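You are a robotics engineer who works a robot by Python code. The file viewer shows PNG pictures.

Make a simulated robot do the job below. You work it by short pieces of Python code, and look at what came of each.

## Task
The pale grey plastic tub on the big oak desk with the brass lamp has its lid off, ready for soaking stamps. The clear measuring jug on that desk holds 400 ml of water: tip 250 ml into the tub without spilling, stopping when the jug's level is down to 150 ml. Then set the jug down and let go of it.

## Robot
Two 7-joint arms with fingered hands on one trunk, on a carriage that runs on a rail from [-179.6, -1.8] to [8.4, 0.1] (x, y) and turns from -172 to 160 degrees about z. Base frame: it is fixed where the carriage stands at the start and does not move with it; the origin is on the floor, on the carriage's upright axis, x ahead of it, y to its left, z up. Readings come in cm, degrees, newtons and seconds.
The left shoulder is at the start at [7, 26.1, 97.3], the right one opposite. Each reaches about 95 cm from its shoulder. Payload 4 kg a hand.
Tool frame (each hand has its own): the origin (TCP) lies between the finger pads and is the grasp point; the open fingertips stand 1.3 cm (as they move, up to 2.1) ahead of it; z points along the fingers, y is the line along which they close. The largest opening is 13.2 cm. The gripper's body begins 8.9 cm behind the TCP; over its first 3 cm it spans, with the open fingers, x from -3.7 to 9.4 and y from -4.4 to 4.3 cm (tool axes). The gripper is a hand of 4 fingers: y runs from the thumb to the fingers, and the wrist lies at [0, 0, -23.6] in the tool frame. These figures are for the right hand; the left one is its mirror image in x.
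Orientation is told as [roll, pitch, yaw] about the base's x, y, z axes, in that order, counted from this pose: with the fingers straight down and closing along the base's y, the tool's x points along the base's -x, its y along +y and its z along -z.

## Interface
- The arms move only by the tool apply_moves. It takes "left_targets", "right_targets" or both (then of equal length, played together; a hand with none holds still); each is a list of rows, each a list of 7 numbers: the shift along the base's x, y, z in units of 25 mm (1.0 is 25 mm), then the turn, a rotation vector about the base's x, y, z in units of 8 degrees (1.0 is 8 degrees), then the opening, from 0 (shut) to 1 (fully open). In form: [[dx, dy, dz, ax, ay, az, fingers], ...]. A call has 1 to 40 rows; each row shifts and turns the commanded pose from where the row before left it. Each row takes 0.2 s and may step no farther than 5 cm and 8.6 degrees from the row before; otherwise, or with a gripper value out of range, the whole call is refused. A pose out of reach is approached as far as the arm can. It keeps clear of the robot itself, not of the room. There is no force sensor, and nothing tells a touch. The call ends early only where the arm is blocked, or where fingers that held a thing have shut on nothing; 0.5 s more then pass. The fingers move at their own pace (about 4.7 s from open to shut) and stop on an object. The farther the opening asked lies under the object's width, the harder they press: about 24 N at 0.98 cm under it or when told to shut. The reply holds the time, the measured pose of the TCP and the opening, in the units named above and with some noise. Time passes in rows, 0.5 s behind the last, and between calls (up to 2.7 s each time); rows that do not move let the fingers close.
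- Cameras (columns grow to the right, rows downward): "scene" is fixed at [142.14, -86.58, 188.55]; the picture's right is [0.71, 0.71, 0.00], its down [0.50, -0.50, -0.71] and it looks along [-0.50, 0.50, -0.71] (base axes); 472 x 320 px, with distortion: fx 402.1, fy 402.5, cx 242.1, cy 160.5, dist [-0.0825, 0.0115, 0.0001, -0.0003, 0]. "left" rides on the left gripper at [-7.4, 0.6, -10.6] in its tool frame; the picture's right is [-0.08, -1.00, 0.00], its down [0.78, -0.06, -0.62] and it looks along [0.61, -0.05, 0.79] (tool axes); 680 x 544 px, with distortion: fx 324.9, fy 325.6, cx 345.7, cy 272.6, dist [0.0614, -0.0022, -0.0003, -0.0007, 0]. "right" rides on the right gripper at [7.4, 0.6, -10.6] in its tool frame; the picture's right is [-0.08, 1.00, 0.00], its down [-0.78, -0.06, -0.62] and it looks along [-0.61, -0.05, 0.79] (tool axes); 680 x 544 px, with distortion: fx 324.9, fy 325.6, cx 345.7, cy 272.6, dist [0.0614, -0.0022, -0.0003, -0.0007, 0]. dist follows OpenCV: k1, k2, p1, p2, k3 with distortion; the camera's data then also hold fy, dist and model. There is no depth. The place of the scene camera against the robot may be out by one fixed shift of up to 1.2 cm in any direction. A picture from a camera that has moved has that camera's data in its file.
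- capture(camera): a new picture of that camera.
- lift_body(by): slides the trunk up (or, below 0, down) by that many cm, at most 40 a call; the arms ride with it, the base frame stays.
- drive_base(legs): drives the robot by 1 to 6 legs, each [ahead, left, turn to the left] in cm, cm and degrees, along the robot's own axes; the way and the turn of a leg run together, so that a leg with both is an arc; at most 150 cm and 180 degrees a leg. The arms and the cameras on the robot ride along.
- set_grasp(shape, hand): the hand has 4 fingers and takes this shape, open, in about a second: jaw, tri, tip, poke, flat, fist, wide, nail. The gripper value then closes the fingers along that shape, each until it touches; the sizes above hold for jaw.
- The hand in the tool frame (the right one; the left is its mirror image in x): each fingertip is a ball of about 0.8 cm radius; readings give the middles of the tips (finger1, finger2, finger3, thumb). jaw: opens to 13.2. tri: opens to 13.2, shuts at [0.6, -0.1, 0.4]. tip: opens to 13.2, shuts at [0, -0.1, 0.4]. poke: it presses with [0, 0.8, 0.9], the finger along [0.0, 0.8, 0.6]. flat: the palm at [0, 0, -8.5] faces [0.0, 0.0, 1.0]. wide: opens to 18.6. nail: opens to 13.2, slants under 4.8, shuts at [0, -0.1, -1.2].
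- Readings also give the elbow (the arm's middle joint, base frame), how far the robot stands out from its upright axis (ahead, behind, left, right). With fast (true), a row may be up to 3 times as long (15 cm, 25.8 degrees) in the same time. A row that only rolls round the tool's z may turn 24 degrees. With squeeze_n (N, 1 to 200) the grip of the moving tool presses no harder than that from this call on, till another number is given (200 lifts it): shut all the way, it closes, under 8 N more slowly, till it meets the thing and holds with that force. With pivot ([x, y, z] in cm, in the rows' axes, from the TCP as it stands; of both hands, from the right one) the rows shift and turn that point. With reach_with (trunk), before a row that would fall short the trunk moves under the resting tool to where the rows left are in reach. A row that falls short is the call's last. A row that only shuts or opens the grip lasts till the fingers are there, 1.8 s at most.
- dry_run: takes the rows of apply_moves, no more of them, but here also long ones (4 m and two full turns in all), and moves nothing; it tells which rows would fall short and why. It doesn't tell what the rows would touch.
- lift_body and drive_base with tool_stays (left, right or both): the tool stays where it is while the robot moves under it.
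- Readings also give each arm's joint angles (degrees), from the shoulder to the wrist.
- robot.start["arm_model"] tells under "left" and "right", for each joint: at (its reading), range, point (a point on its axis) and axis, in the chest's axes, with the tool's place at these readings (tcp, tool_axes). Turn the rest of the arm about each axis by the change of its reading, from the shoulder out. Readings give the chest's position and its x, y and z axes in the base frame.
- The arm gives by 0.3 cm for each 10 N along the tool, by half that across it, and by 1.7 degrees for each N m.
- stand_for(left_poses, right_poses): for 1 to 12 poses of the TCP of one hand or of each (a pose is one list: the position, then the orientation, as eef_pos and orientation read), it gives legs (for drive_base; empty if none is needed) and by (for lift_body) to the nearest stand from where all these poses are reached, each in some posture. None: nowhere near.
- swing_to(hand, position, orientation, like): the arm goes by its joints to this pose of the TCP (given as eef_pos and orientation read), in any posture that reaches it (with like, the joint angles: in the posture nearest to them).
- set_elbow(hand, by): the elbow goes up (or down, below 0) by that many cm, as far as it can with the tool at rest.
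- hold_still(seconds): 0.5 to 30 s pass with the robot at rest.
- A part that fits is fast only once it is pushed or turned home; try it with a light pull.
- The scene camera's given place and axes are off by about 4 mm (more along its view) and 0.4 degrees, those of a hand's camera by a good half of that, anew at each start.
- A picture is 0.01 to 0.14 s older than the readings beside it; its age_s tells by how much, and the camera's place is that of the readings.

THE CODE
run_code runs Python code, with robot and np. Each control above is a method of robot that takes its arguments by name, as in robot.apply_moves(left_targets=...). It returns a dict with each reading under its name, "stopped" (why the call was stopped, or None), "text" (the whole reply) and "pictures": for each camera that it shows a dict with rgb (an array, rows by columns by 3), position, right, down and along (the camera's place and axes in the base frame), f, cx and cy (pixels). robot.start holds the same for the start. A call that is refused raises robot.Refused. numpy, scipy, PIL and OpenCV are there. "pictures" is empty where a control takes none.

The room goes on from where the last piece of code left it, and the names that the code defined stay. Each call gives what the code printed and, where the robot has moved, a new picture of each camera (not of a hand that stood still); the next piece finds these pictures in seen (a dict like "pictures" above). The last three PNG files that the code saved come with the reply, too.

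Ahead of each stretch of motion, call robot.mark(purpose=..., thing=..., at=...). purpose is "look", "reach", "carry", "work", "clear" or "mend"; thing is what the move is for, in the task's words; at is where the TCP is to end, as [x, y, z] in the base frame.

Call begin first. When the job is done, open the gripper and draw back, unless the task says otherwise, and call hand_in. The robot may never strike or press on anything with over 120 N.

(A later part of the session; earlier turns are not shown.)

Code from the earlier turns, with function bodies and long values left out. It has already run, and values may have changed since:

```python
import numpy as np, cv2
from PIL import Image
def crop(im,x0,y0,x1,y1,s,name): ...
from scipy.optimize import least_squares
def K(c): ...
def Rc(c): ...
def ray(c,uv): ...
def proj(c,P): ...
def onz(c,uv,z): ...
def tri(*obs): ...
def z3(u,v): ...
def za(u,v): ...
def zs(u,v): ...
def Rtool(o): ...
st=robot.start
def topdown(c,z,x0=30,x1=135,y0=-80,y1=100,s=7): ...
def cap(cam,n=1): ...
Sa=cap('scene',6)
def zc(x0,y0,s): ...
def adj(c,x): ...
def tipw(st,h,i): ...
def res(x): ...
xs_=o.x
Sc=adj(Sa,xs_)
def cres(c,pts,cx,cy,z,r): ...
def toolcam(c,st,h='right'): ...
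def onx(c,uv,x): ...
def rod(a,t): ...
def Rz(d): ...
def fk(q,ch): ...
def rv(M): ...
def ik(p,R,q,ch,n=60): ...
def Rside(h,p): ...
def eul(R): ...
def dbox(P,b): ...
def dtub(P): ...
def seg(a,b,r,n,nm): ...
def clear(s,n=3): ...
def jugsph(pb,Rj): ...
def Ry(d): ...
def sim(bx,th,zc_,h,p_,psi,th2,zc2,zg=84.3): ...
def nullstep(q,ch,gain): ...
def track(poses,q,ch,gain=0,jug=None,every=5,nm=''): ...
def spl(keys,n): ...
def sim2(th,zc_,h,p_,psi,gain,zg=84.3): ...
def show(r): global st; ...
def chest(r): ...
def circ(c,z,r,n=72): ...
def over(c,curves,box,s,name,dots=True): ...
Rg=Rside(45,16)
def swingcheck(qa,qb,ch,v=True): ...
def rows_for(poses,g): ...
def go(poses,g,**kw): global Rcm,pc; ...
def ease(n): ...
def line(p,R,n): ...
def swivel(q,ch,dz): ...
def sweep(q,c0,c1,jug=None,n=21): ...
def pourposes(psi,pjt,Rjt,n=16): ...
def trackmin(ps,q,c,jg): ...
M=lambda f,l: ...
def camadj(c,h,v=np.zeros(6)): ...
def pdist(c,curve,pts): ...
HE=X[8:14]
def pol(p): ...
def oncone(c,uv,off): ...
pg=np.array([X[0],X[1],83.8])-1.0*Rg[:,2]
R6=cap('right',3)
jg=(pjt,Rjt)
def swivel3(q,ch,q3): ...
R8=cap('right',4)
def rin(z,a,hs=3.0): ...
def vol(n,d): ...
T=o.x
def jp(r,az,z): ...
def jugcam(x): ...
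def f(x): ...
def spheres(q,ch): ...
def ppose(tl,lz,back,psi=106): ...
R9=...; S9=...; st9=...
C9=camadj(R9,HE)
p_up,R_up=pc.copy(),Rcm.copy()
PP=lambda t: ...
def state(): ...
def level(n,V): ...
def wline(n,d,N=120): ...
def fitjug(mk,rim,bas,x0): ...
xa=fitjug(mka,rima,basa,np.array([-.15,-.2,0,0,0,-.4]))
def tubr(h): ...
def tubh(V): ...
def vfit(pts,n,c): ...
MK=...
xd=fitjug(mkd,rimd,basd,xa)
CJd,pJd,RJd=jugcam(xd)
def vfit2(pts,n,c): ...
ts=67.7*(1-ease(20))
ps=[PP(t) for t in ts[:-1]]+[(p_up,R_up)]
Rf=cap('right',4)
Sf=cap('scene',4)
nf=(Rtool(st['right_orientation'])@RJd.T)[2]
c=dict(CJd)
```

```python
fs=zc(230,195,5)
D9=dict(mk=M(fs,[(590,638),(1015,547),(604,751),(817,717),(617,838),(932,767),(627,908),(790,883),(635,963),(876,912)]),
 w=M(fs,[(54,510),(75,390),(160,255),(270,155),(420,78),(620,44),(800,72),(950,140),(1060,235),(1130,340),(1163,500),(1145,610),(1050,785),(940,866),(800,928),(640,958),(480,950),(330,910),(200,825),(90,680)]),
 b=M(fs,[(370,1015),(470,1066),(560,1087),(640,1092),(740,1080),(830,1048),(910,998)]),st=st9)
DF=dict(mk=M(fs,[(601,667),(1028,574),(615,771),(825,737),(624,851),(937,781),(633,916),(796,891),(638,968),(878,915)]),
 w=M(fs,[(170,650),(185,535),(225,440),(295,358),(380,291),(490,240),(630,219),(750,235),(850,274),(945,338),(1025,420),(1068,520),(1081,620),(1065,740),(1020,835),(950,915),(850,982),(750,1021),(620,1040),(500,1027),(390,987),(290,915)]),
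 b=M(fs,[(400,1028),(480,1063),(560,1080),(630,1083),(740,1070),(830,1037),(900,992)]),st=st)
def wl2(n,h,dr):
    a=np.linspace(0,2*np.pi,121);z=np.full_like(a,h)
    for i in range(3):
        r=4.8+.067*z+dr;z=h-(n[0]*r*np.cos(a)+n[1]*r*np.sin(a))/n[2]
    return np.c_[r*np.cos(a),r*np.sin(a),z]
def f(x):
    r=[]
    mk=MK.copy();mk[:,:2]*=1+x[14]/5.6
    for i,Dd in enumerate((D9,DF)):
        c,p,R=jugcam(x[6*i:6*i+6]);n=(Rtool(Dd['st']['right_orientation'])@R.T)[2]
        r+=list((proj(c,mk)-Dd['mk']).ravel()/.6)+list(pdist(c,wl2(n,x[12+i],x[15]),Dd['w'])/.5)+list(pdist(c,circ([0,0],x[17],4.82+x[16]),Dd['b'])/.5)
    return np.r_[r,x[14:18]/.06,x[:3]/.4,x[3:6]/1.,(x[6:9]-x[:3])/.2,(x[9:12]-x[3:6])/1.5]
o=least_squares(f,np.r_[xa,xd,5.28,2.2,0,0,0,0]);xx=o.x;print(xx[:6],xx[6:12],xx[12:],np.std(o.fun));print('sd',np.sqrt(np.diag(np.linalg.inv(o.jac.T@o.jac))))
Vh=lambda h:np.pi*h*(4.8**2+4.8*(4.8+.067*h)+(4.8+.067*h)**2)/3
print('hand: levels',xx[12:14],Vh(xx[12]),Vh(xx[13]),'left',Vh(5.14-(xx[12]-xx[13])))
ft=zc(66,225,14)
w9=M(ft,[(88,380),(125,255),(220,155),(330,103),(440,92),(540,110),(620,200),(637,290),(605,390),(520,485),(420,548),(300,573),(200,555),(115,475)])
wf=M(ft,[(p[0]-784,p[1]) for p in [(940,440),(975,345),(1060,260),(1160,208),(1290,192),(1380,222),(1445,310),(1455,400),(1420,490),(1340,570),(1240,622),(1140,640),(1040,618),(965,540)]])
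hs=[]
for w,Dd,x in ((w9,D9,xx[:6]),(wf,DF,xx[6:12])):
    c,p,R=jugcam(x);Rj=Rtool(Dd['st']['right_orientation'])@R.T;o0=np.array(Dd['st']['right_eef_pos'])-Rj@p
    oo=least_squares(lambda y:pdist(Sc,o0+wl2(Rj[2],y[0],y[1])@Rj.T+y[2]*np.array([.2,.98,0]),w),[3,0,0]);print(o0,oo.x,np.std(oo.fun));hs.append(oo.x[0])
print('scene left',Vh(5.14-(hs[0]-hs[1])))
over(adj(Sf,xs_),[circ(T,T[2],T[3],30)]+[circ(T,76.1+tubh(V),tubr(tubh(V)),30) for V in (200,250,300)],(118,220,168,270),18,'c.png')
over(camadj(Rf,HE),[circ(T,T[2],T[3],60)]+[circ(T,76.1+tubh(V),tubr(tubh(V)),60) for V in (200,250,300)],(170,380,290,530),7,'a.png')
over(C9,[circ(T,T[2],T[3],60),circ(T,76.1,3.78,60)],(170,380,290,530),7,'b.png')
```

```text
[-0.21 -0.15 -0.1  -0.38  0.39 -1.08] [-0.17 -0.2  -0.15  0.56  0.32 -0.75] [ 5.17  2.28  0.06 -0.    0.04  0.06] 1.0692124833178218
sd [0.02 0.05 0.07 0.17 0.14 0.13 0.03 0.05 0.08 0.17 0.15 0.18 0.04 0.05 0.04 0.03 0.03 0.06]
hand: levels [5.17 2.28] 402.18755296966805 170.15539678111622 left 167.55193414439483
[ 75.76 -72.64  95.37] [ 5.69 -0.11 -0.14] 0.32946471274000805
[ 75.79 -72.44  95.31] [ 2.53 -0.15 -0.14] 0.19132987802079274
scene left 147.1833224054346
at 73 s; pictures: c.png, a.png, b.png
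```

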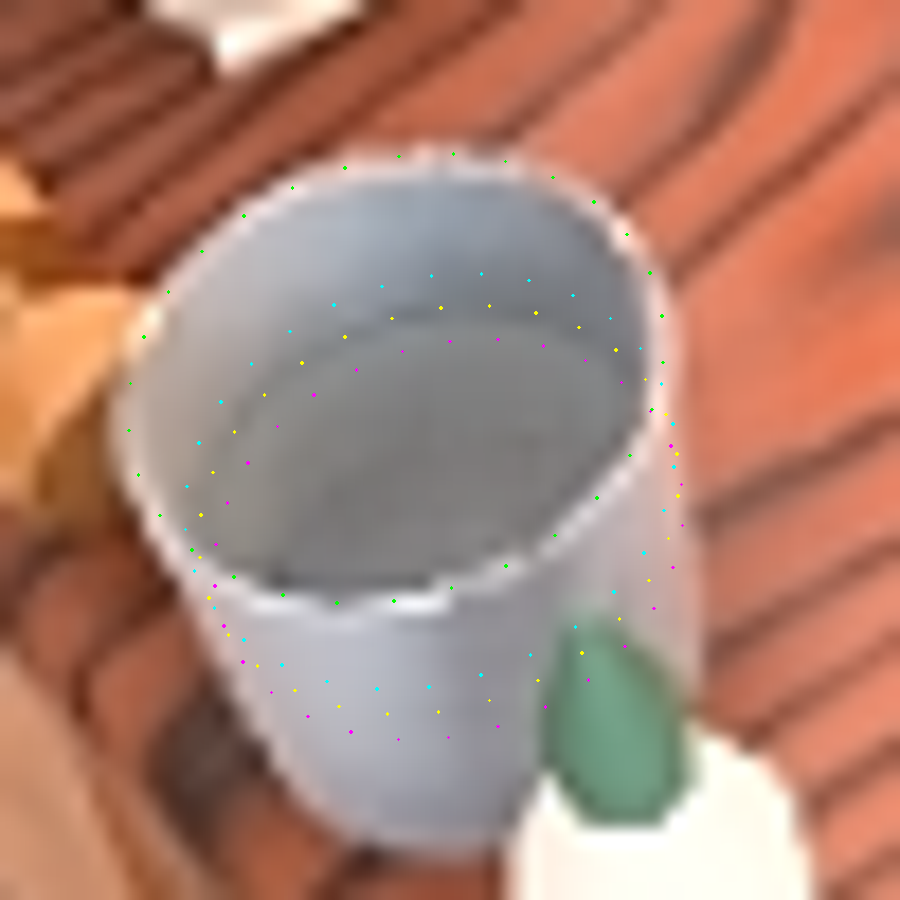

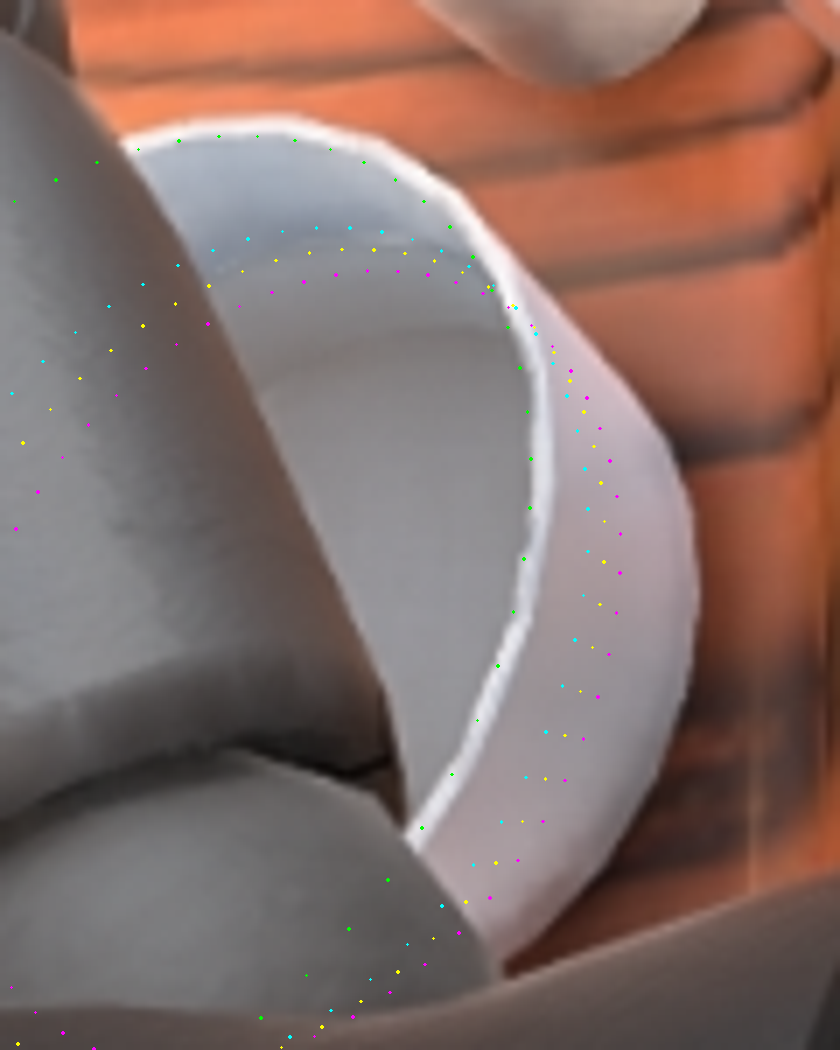

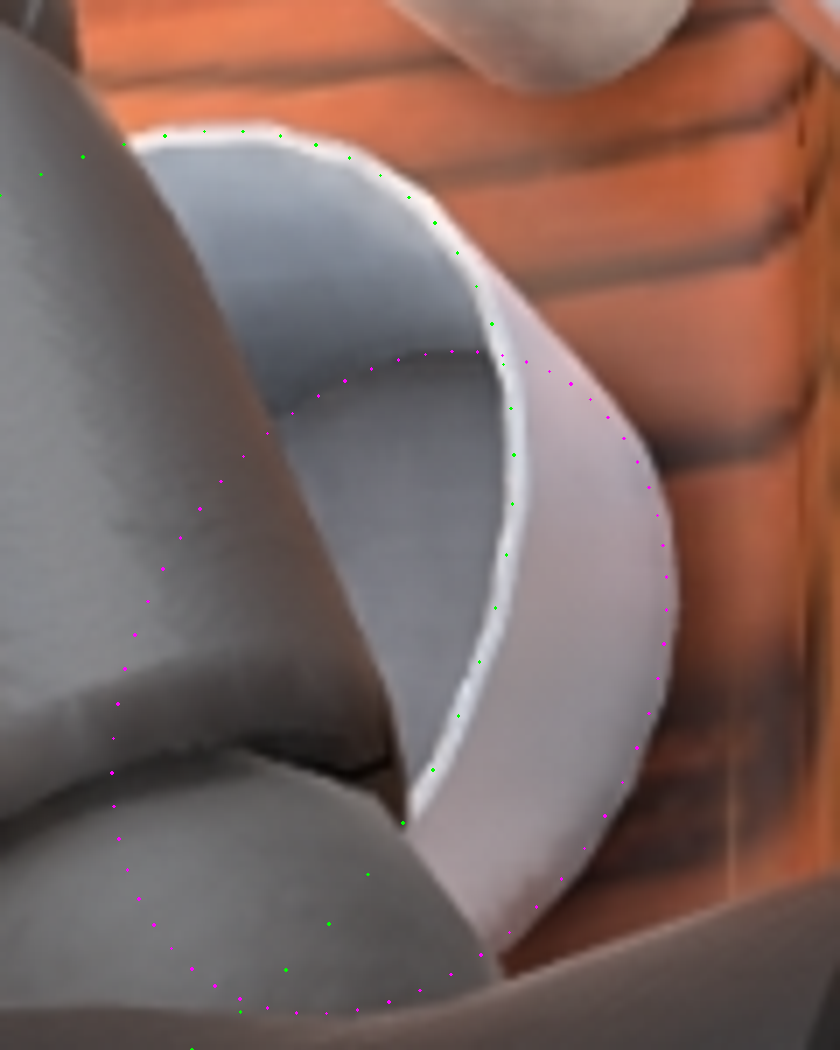

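```python
qn=np.array(st['right_joint angles']);cn=np.array(chest(st));cu=cn+[0,0,27,0];ct=cu+[0,0,0,57.4];cb=ct-[0,0,20.4,0]
print(sweep(qn,cn,cu,jg),sweep(qn,cu,ct,jg),sweep(qn,ct,cb,jg),sep='\n')
robot.mark(purpose='carry',thing='clear measuring jug',at=pg.tolist())
r=robot.lift_body(by=27);show(r)
Rh=cap('right',3)
if r['stopped'] is None and r['right_eef_pos'][2]>129:
    r=robot.drive_base(legs=[[0,0,57.6]]);show(r)
    qn=np.array(st['right_joint angles']);cn=np.array(chest(st));sw=sweep(qn,cn,cn-[0,0,20.4,0],jg);print(sw)
    if r['stopped'] is None and sw[0][0]>3:
        r=robot.lift_body(by=-20.4);show(r)
Image.fromarray(np.hstack([R8['rgb'][385:530,200:370],Rh['rgb'][385:530,200:370]])).resize((1530,652),Image.BICUBIC).save('a.png')
```

```text
[(6.2, 'fore0', 'antler'), (7.9, 'jug', 'nozzle'), (10.4, 'jug', 'glue'), (11.1, 'jug', 'tub')]
[(5.8, 'jug', 'shade'), (12.8, 'fore0', 'lframe'), (13.8, 'fore0', 'post'), (19.2, 'elbow', 'antler')]
[(13.1, 'elbow', 'front'), (15.4, 'jug', 'frame'), (16.8, 'elbow', 'lframe'), (18.0, 'wrist', 'shade')]
stopped None
time_s 76.5
right_eef_pos [74.98, -72.54, 130.03]
right_orientation [0.0, 73.8, 174.5]
right_gripper_width 10.66
right_fingertips [[2.27, 6.4, 0.47], [0.0, 6.03, 0.49], [-2.23, 5.85, 0.57], [-0.01, -6.42, 0.39]]
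right_joint angles [48.0, 19.5, 28.2, 74.0, 34.8, -63.9, 52.0]
right_elbow [33.63, -44.56, 124.87]
robot x, y, heading [4.83, -0.05, -8.3]
chest position [5.31, -0.06, 145.81]
stopped None
time_s 80.0
right_eef_pos [103.31, 22.68, 130.0]
right_orientation [0.0, 73.8, -126.1]
right_gripper_width 10.7
right_fingertips [[2.3, 6.23, 0.55], [0.0, 6.03, 0.49], [-2.23, 5.85, 0.57], [-0.01, -6.42, 0.39]]
right_joint angles [48.0, 19.5, 28.2, 74.1, 34.7, -63.9, 52.0]
right_elbow [57.81, 1.94, 124.76]
robot x, y, heading [5.03, 0.18, 50.5]
chest position [5.27, 0.18, 145.69]
[(12.7, 'jug', 'frame'), (13.2, 'elbow', 'front'), (18.3, 'elbow', 'lframe'), (19.6, 'elbow', 'shade')]
stopped None
time_s 83.0
right_eef_pos [103.31, 22.46, 109.71]
right_orientation [0.0, 73.9, -126.2]
right_gripper_width 10.7
right_fingertips [[2.3, 6.23, 0.55], [0.0, 6.03, 0.49], [-2.23, 5.85, 0.57], [-0.01, -6.42, 0.39]]
right_joint angles [47.9, 19.5, 28.3, 74.1, 34.7, -63.9, 51.9]
right_elbow [57.92, 1.25, 104.69]
robot x, y, heading [5.03, 0.18, 50.5]
chest position [5.25, 0.12, 125.56]
at 83 s; pictures: scene, right, left, a.png
```

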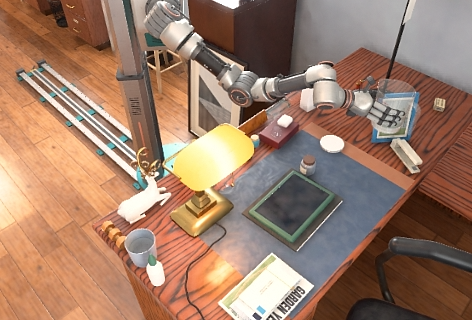

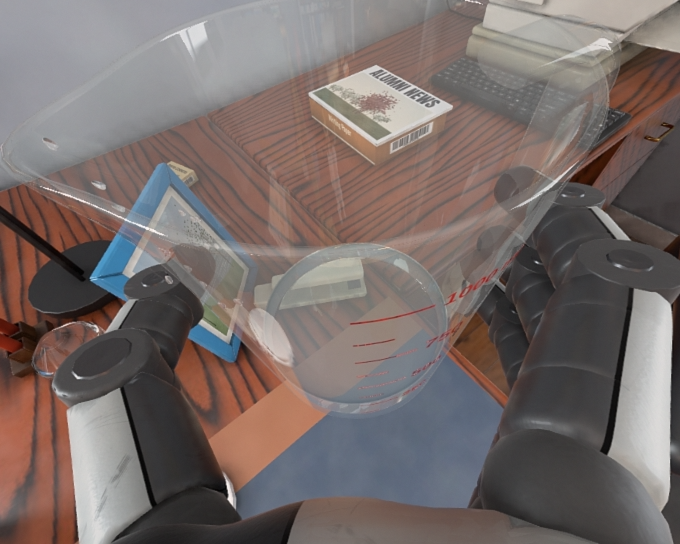

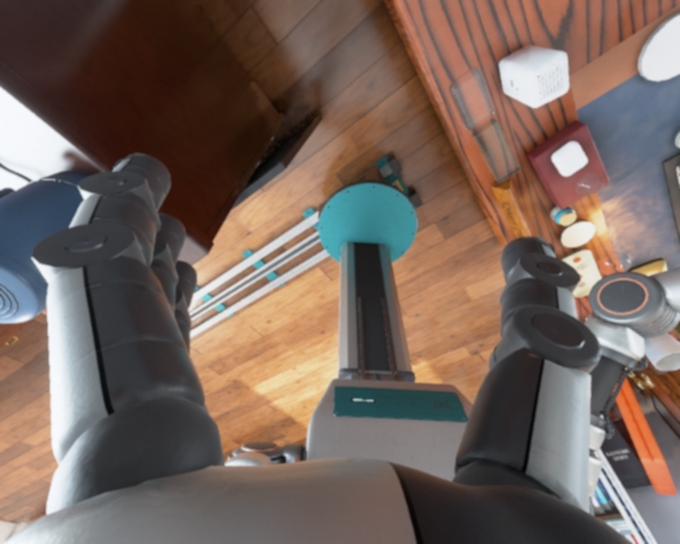

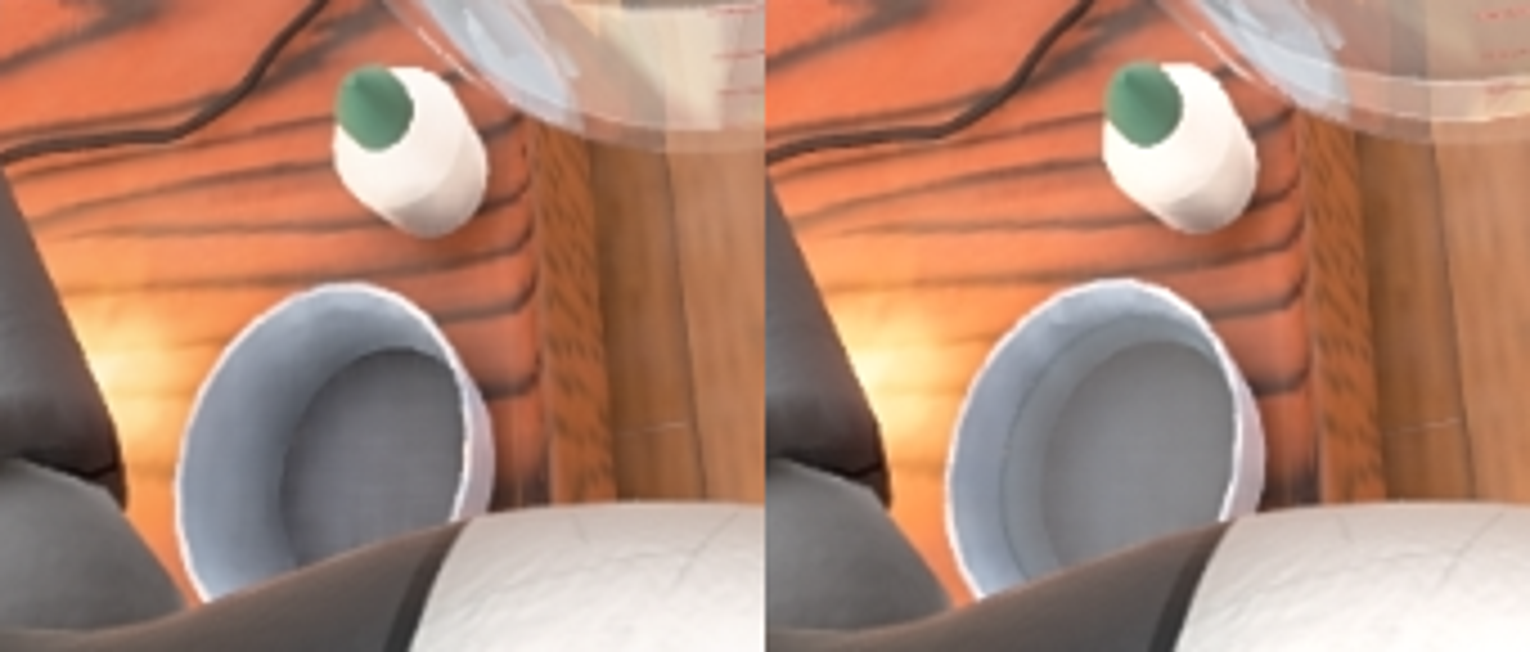

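```python
pc=np.array(st['right_eef_pos']);Rcm=Rtool(st['right_orientation'])
pd_=np.array([pg[0],pg[1],83.88]);Rd_=Rtool([0.5,74.1,-134.6])
ps=line(pd_+[0,0,.7],Rd_,13)+[(pd_+[0,0,.35],Rd_),(pd_,Rd_)]
back=[(k,Rd_) for k in spl([pd_,pd_-7*Rg[:,2]+[0,0,.7],pd_-9*Rg[:,2]+[0,0,9]],8)]
q,e,o=trackmin(ps,np.array(st['right_joint angles']),chest(st),jg);print(q,e,o)
track(back,q,chest(st),every=2)
if o[1][0]>1.2:
    robot.mark(purpose='carry',thing='clear measuring jug',at=pd_.tolist())
    r=go(ps,0)
    Ri=cap('right',2);Image.fromarray(np.hstack([R6['rgb'],Ri['rgb']])).save('a.png')
```

```text
[ 33.31  15.72  35.18  57.02  50.85 -36.72  27.64] 0.0 [(0.0, 'jug', 'desk'), (3.3, 'flange', 'ink'), (4.8, 'palm', 'tablet'), (5.8, 'fore0', 'front'), (12.5, 'jug', 'frame'), (18.8, 'elbow', 'lframe'), (19.3, 'wrist', 'shade')]
 [99. 16. 85.] [ 26.  12.  38.  72.  47. -42.  35.] 0.0 [49. -3. 94.] [(2.1, 'palm', 'ink'), (3.1, 'elbow', 'front'), (4.2, 'fing', 'tablet')]
 [97. 14. 87.] [ 22.  10.  39.  81.  44. -47.  39.] 0.0 [47. -4. 93.] [(2.1, 'elbow', 'front'), (3.6, 'palm', 'ink'), (5.1, 'fing', 'tablet')]
 [96. 13. 91.] [ 22.  10.  39.  88.  40. -51.  44.] 0.0 [46. -4. 93.] [(2.0, 'elbow', 'front'), (7.0, 'palm', 'ink'), (8.0, 'fing', 'tablet')]
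 [96. 13. 95.] [ 23.  10.  39.  94.  36. -57.  50.] 0.0 [47. -3. 93.] [(2.3, 'elbow', 'front'), (9.9, 'elbow', 'desk'), (11.8, 'palm', 'ink')]
stopped None
time_s 86.5
right_eef_pos [101.94, 19.06, 83.96]
right_orientation [0.2, 73.9, -134.7]
right_gripper_width 10.7
right_fingertips [[2.3, 6.23, 0.55], [0.0, 6.03, 0.49], [-2.23, 5.85, 0.57], [-0.01, -6.42, 0.39]]
right_joint angles [33.1, 15.8, 34.2, 57.4, 50.5, -36.4, 29.0]
right_elbow [52.51, -1.66, 97.14]
robot x, y, heading [5.02, 0.18, 50.5]
chest position [5.21, 0.13, 125.56]
cmd [102.06  18.81  83.88] [   0.5   74.1 -134.6]
at 86 s; pictures: scene, right, a.png
```

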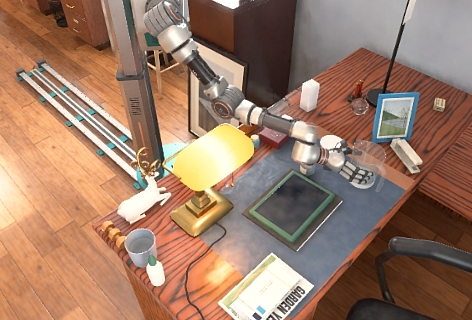

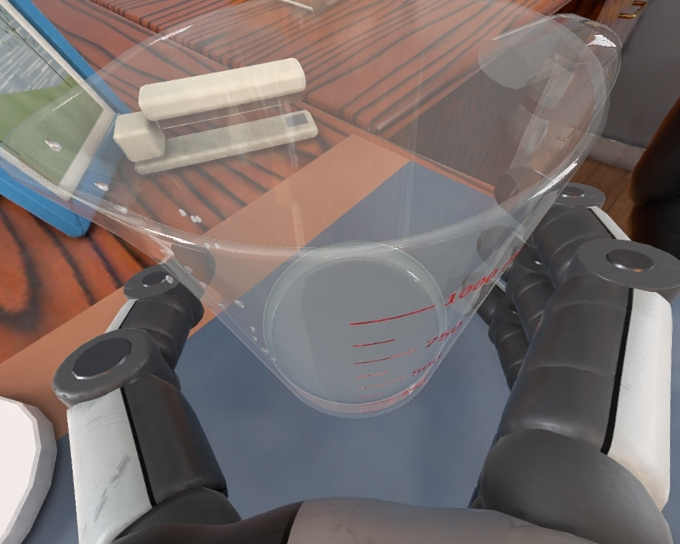

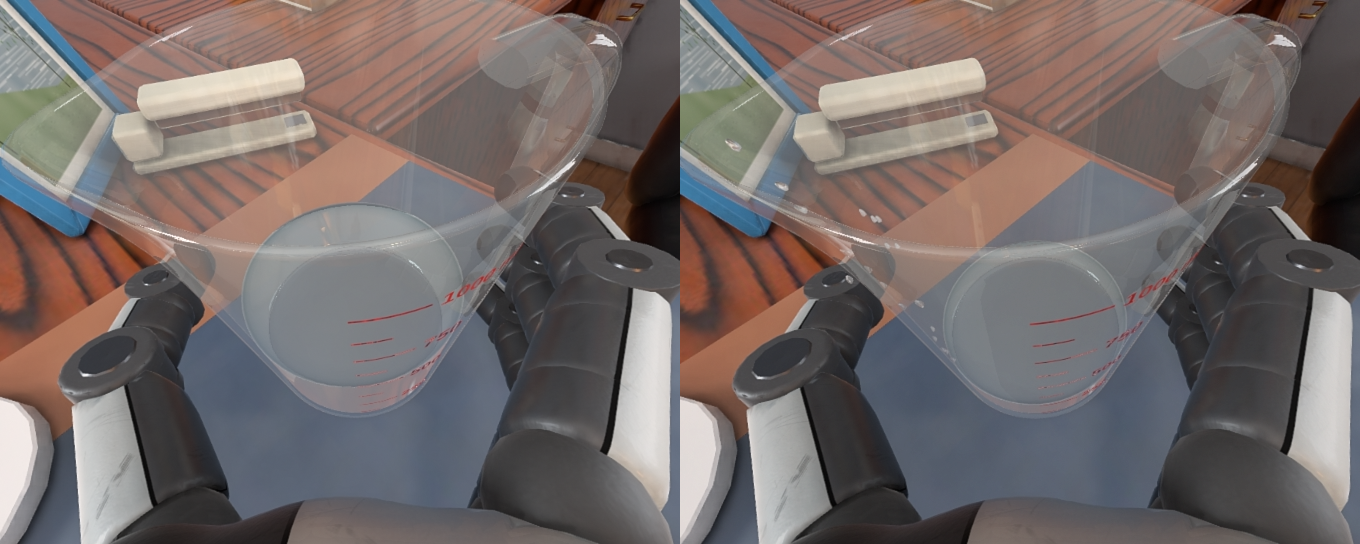

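```python
pe=pd_-12*Rg[:,2]+[0,0,3]
ps=[(pc,Rcm)]+line(pe,Rcm,8)
q=track(ps,np.array(st['right_joint angles']),chest(st),every=2)
robot.mark(purpose='clear',thing='clear measuring jug',at=pe.tolist())
r=go(ps,1)
Rk=cap('right',4);Sk=cap('scene',3)
crop(Rk['rgb'],265,140,445,320,7,'a.png')
Image.fromarray(np.vstack([Sa['rgb'][70:,80:],Sk['rgb'][70:,80:]])).resize((392*3,1500),Image.BICUBIC).save('b.png')
```

```text
[102.  19.  84.] [ 33.  16.  34.  57.  51. -36.  28.] 0.0 [53. -2. 97.] [(3.3, 'flange', 'ink'), (3.7, 'fing', 'desk'), (4.8, 'palm', 'tablet')]
 [101.  18.  85.] [ 30.  14.  35.  65.  48. -39.  33.] 0.0 [51. -3. 96.] [(3.2, 'palm', 'ink'), (4.7, 'fing', 'desk'), (4.9, 'elbow', 'front')]
 [98. 15. 87.] [ 24.  11.  38.  78.  44. -45.  39.] 0.0 [48. -4. 94.] [(2.6, 'elbow', 'front'), (3.7, 'palm', 'ink'), (5.6, 'fing', 'tablet')]
 [95. 12. 89.] [ 19.   9.  40.  89.  42. -50.  44.] 0.0 [45. -5. 92.] [(1.6, 'elbow', 'front'), (5.9, 'palm', 'ink'), (6.5, 'fing', 'tablet')]
 [94. 11. 90.] [ 17.   9.  41.  94.  42. -53.  45.] 0.0 [44. -6. 91.] [(1.6, 'elbow', 'front'), (7.2, 'palm', 'ink'), (7.3, 'fing', 'tablet')]
stopped None
time_s 90.3
right_eef_pos [93.96, 10.8, 90.03]
right_orientation [-0.1, 73.9, -135.0]
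right_gripper_width 13.08
right_fingertips [[2.29, 7.43, 0.52], [0.0, 7.48, 0.51], [-2.26, 7.38, 0.49], [-0.02, -7.47, 0.25]]
right_joint angles [17.7, 8.3, 41.0, 93.7, 41.4, -53.4, 45.0]
right_elbow [44.01, -5.31, 91.14]
robot x, y, heading [5.03, 0.18, 50.5]
chest position [5.22, 0.11, 125.31]
cmd [93.9  10.65 90.19] [   0.5   74.1 -134.6]
at 90 s; pictures: scene, right, a.png, b.png
```

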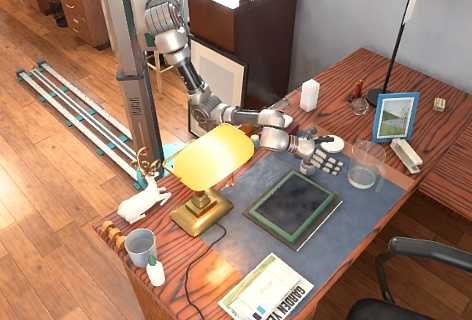

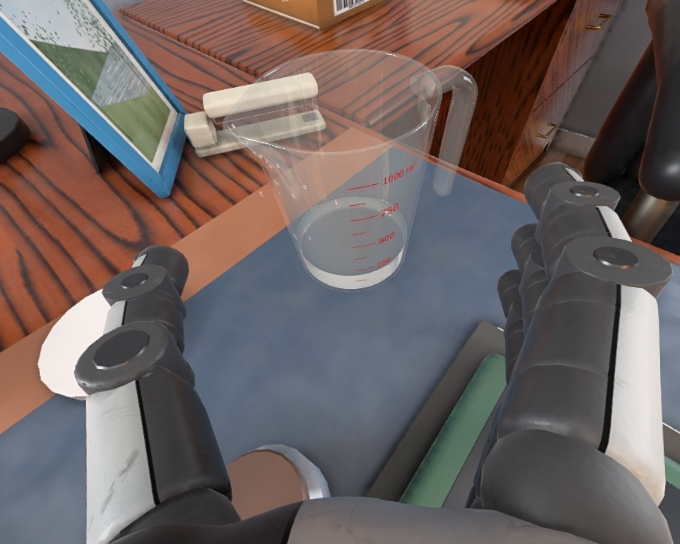

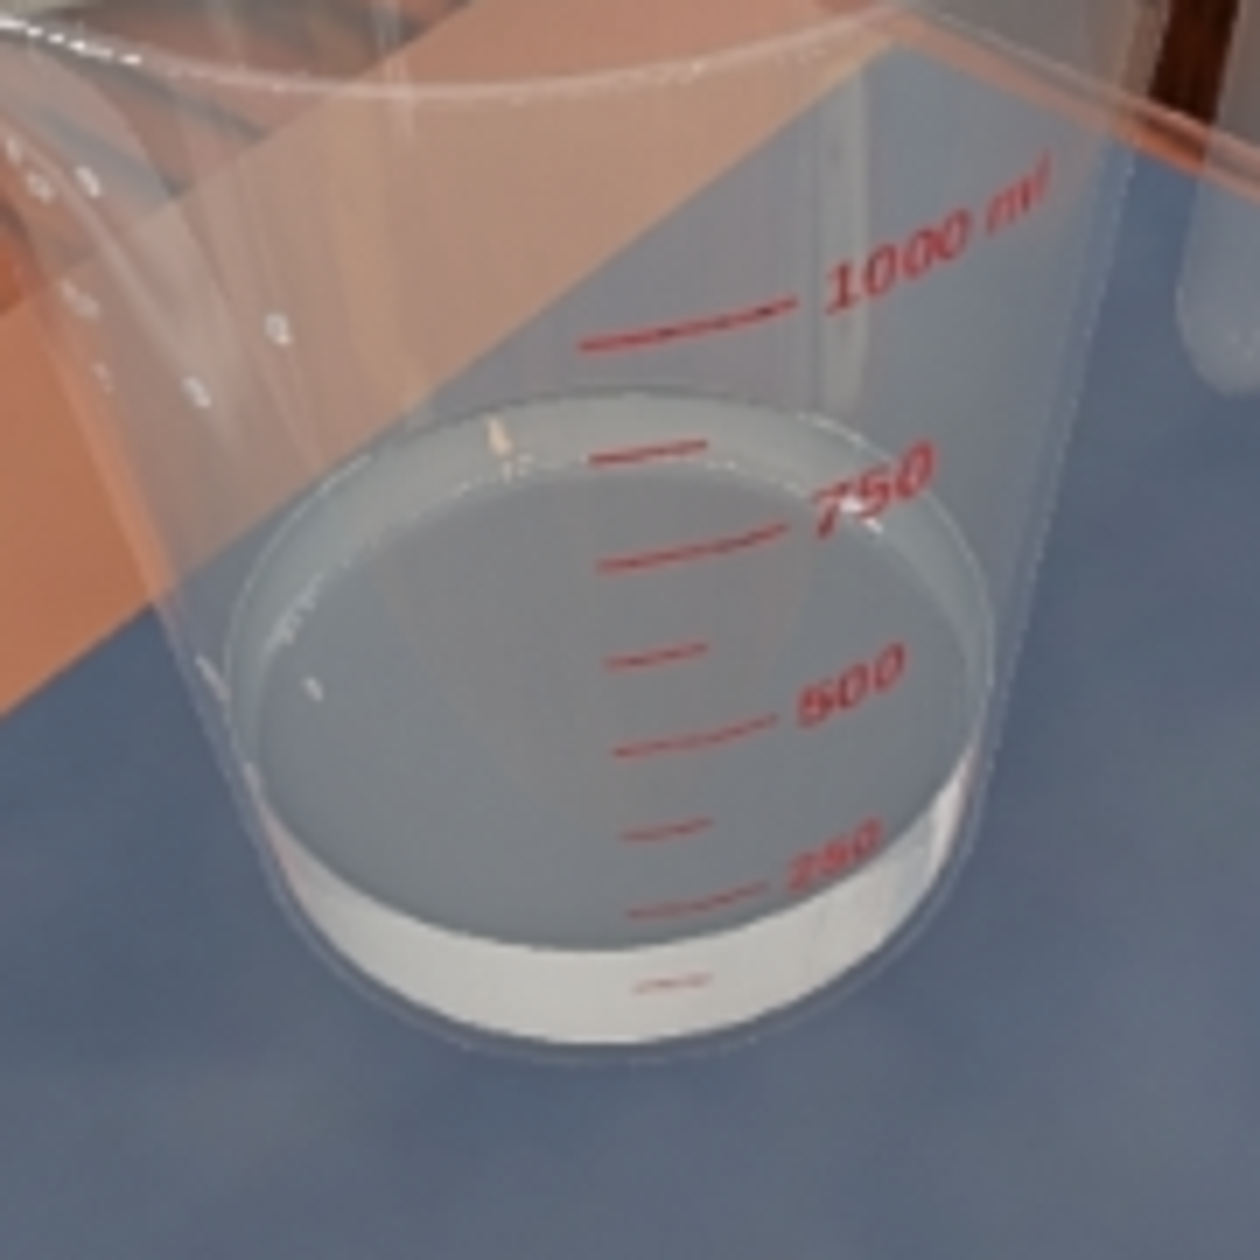

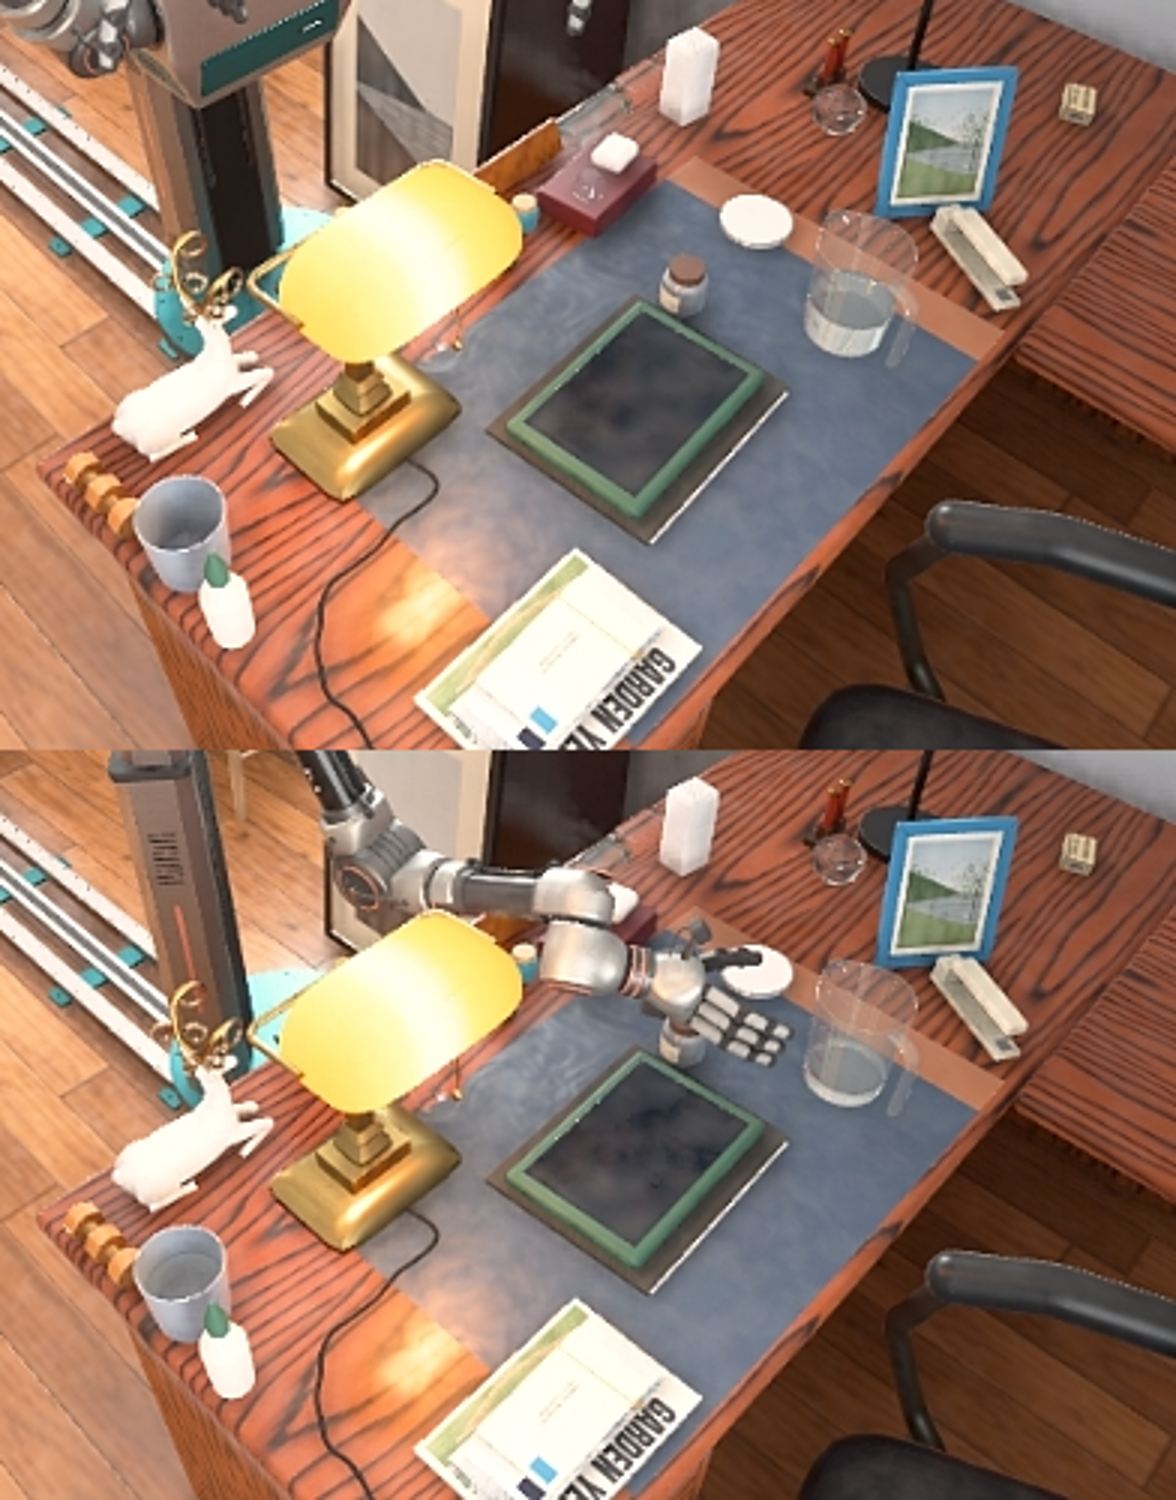

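```python
pe2=pe+[-2,-1,14];ps=line(pe2,Rcm,6);q=track(ps,np.array(st['right_joint angles']),chest(st),every=2)
robot.mark(purpose='clear',thing='clear measuring jug',at=pe2.tolist())
r=go(ps,1)
```

```text
[93. 10. 94.] [ 18.   8.  41.  99.  38. -58.  50.] 0.0 [44. -5. 91.] [(1.5, 'elbow', 'front'), (8.6, 'elbow', 'desk'), (10.7, 'fing', 'ink')]
 [ 92.  10. 101.] [ 21.  10.  40. 108.  34. -66.  57.] 0.0 [46. -5. 92.] [(1.5, 'elbow', 'front'), (9.0, 'elbow', 'desk'), (9.5, 'wrist', 'lframe')]
 [ 92.  10. 104.] [ 22.  11.  39. 111.  33. -71.  61.] 0.0 [47. -4. 93.] [(1.8, 'elbow', 'front'), (9.1, 'wrist', 'lframe'), (9.5, 'elbow', 'desk')]
stopped None
time_s 91.9
right_eef_pos [91.95, 9.78, 104.07]
right_orientation [-0.1, 73.9, -135.1]
right_gripper_width 13.08
right_fingertips [[2.29, 7.43, 0.52], [0.05, 7.43, 0.49], [-2.26, 7.38, 0.49], [-0.02, -7.47, 0.25]]
right_joint angles [22.0, 11.0, 38.9, 110.9, 32.7, -70.5, 61.2]
right_elbow [46.96, -4.49, 92.54]
robot x, y, heading [5.03, 0.18, 50.5]
chest position [5.22, 0.11, 125.31]
cmd [ 91.9    9.65 104.19] [   0.5   74.1 -134.6]
at 92 s; pictures: scene, right
```

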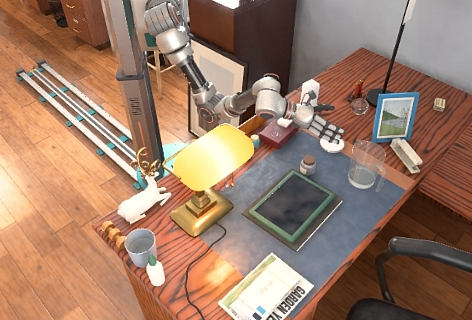

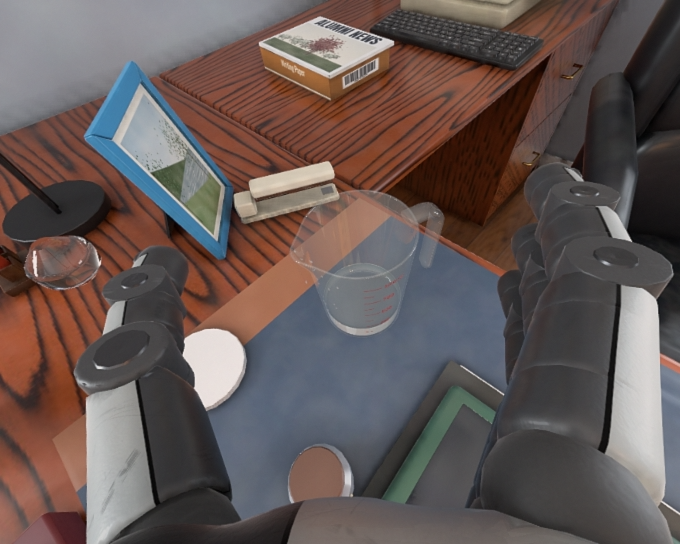

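Request:
hand_in()

```text
Handed in.
```

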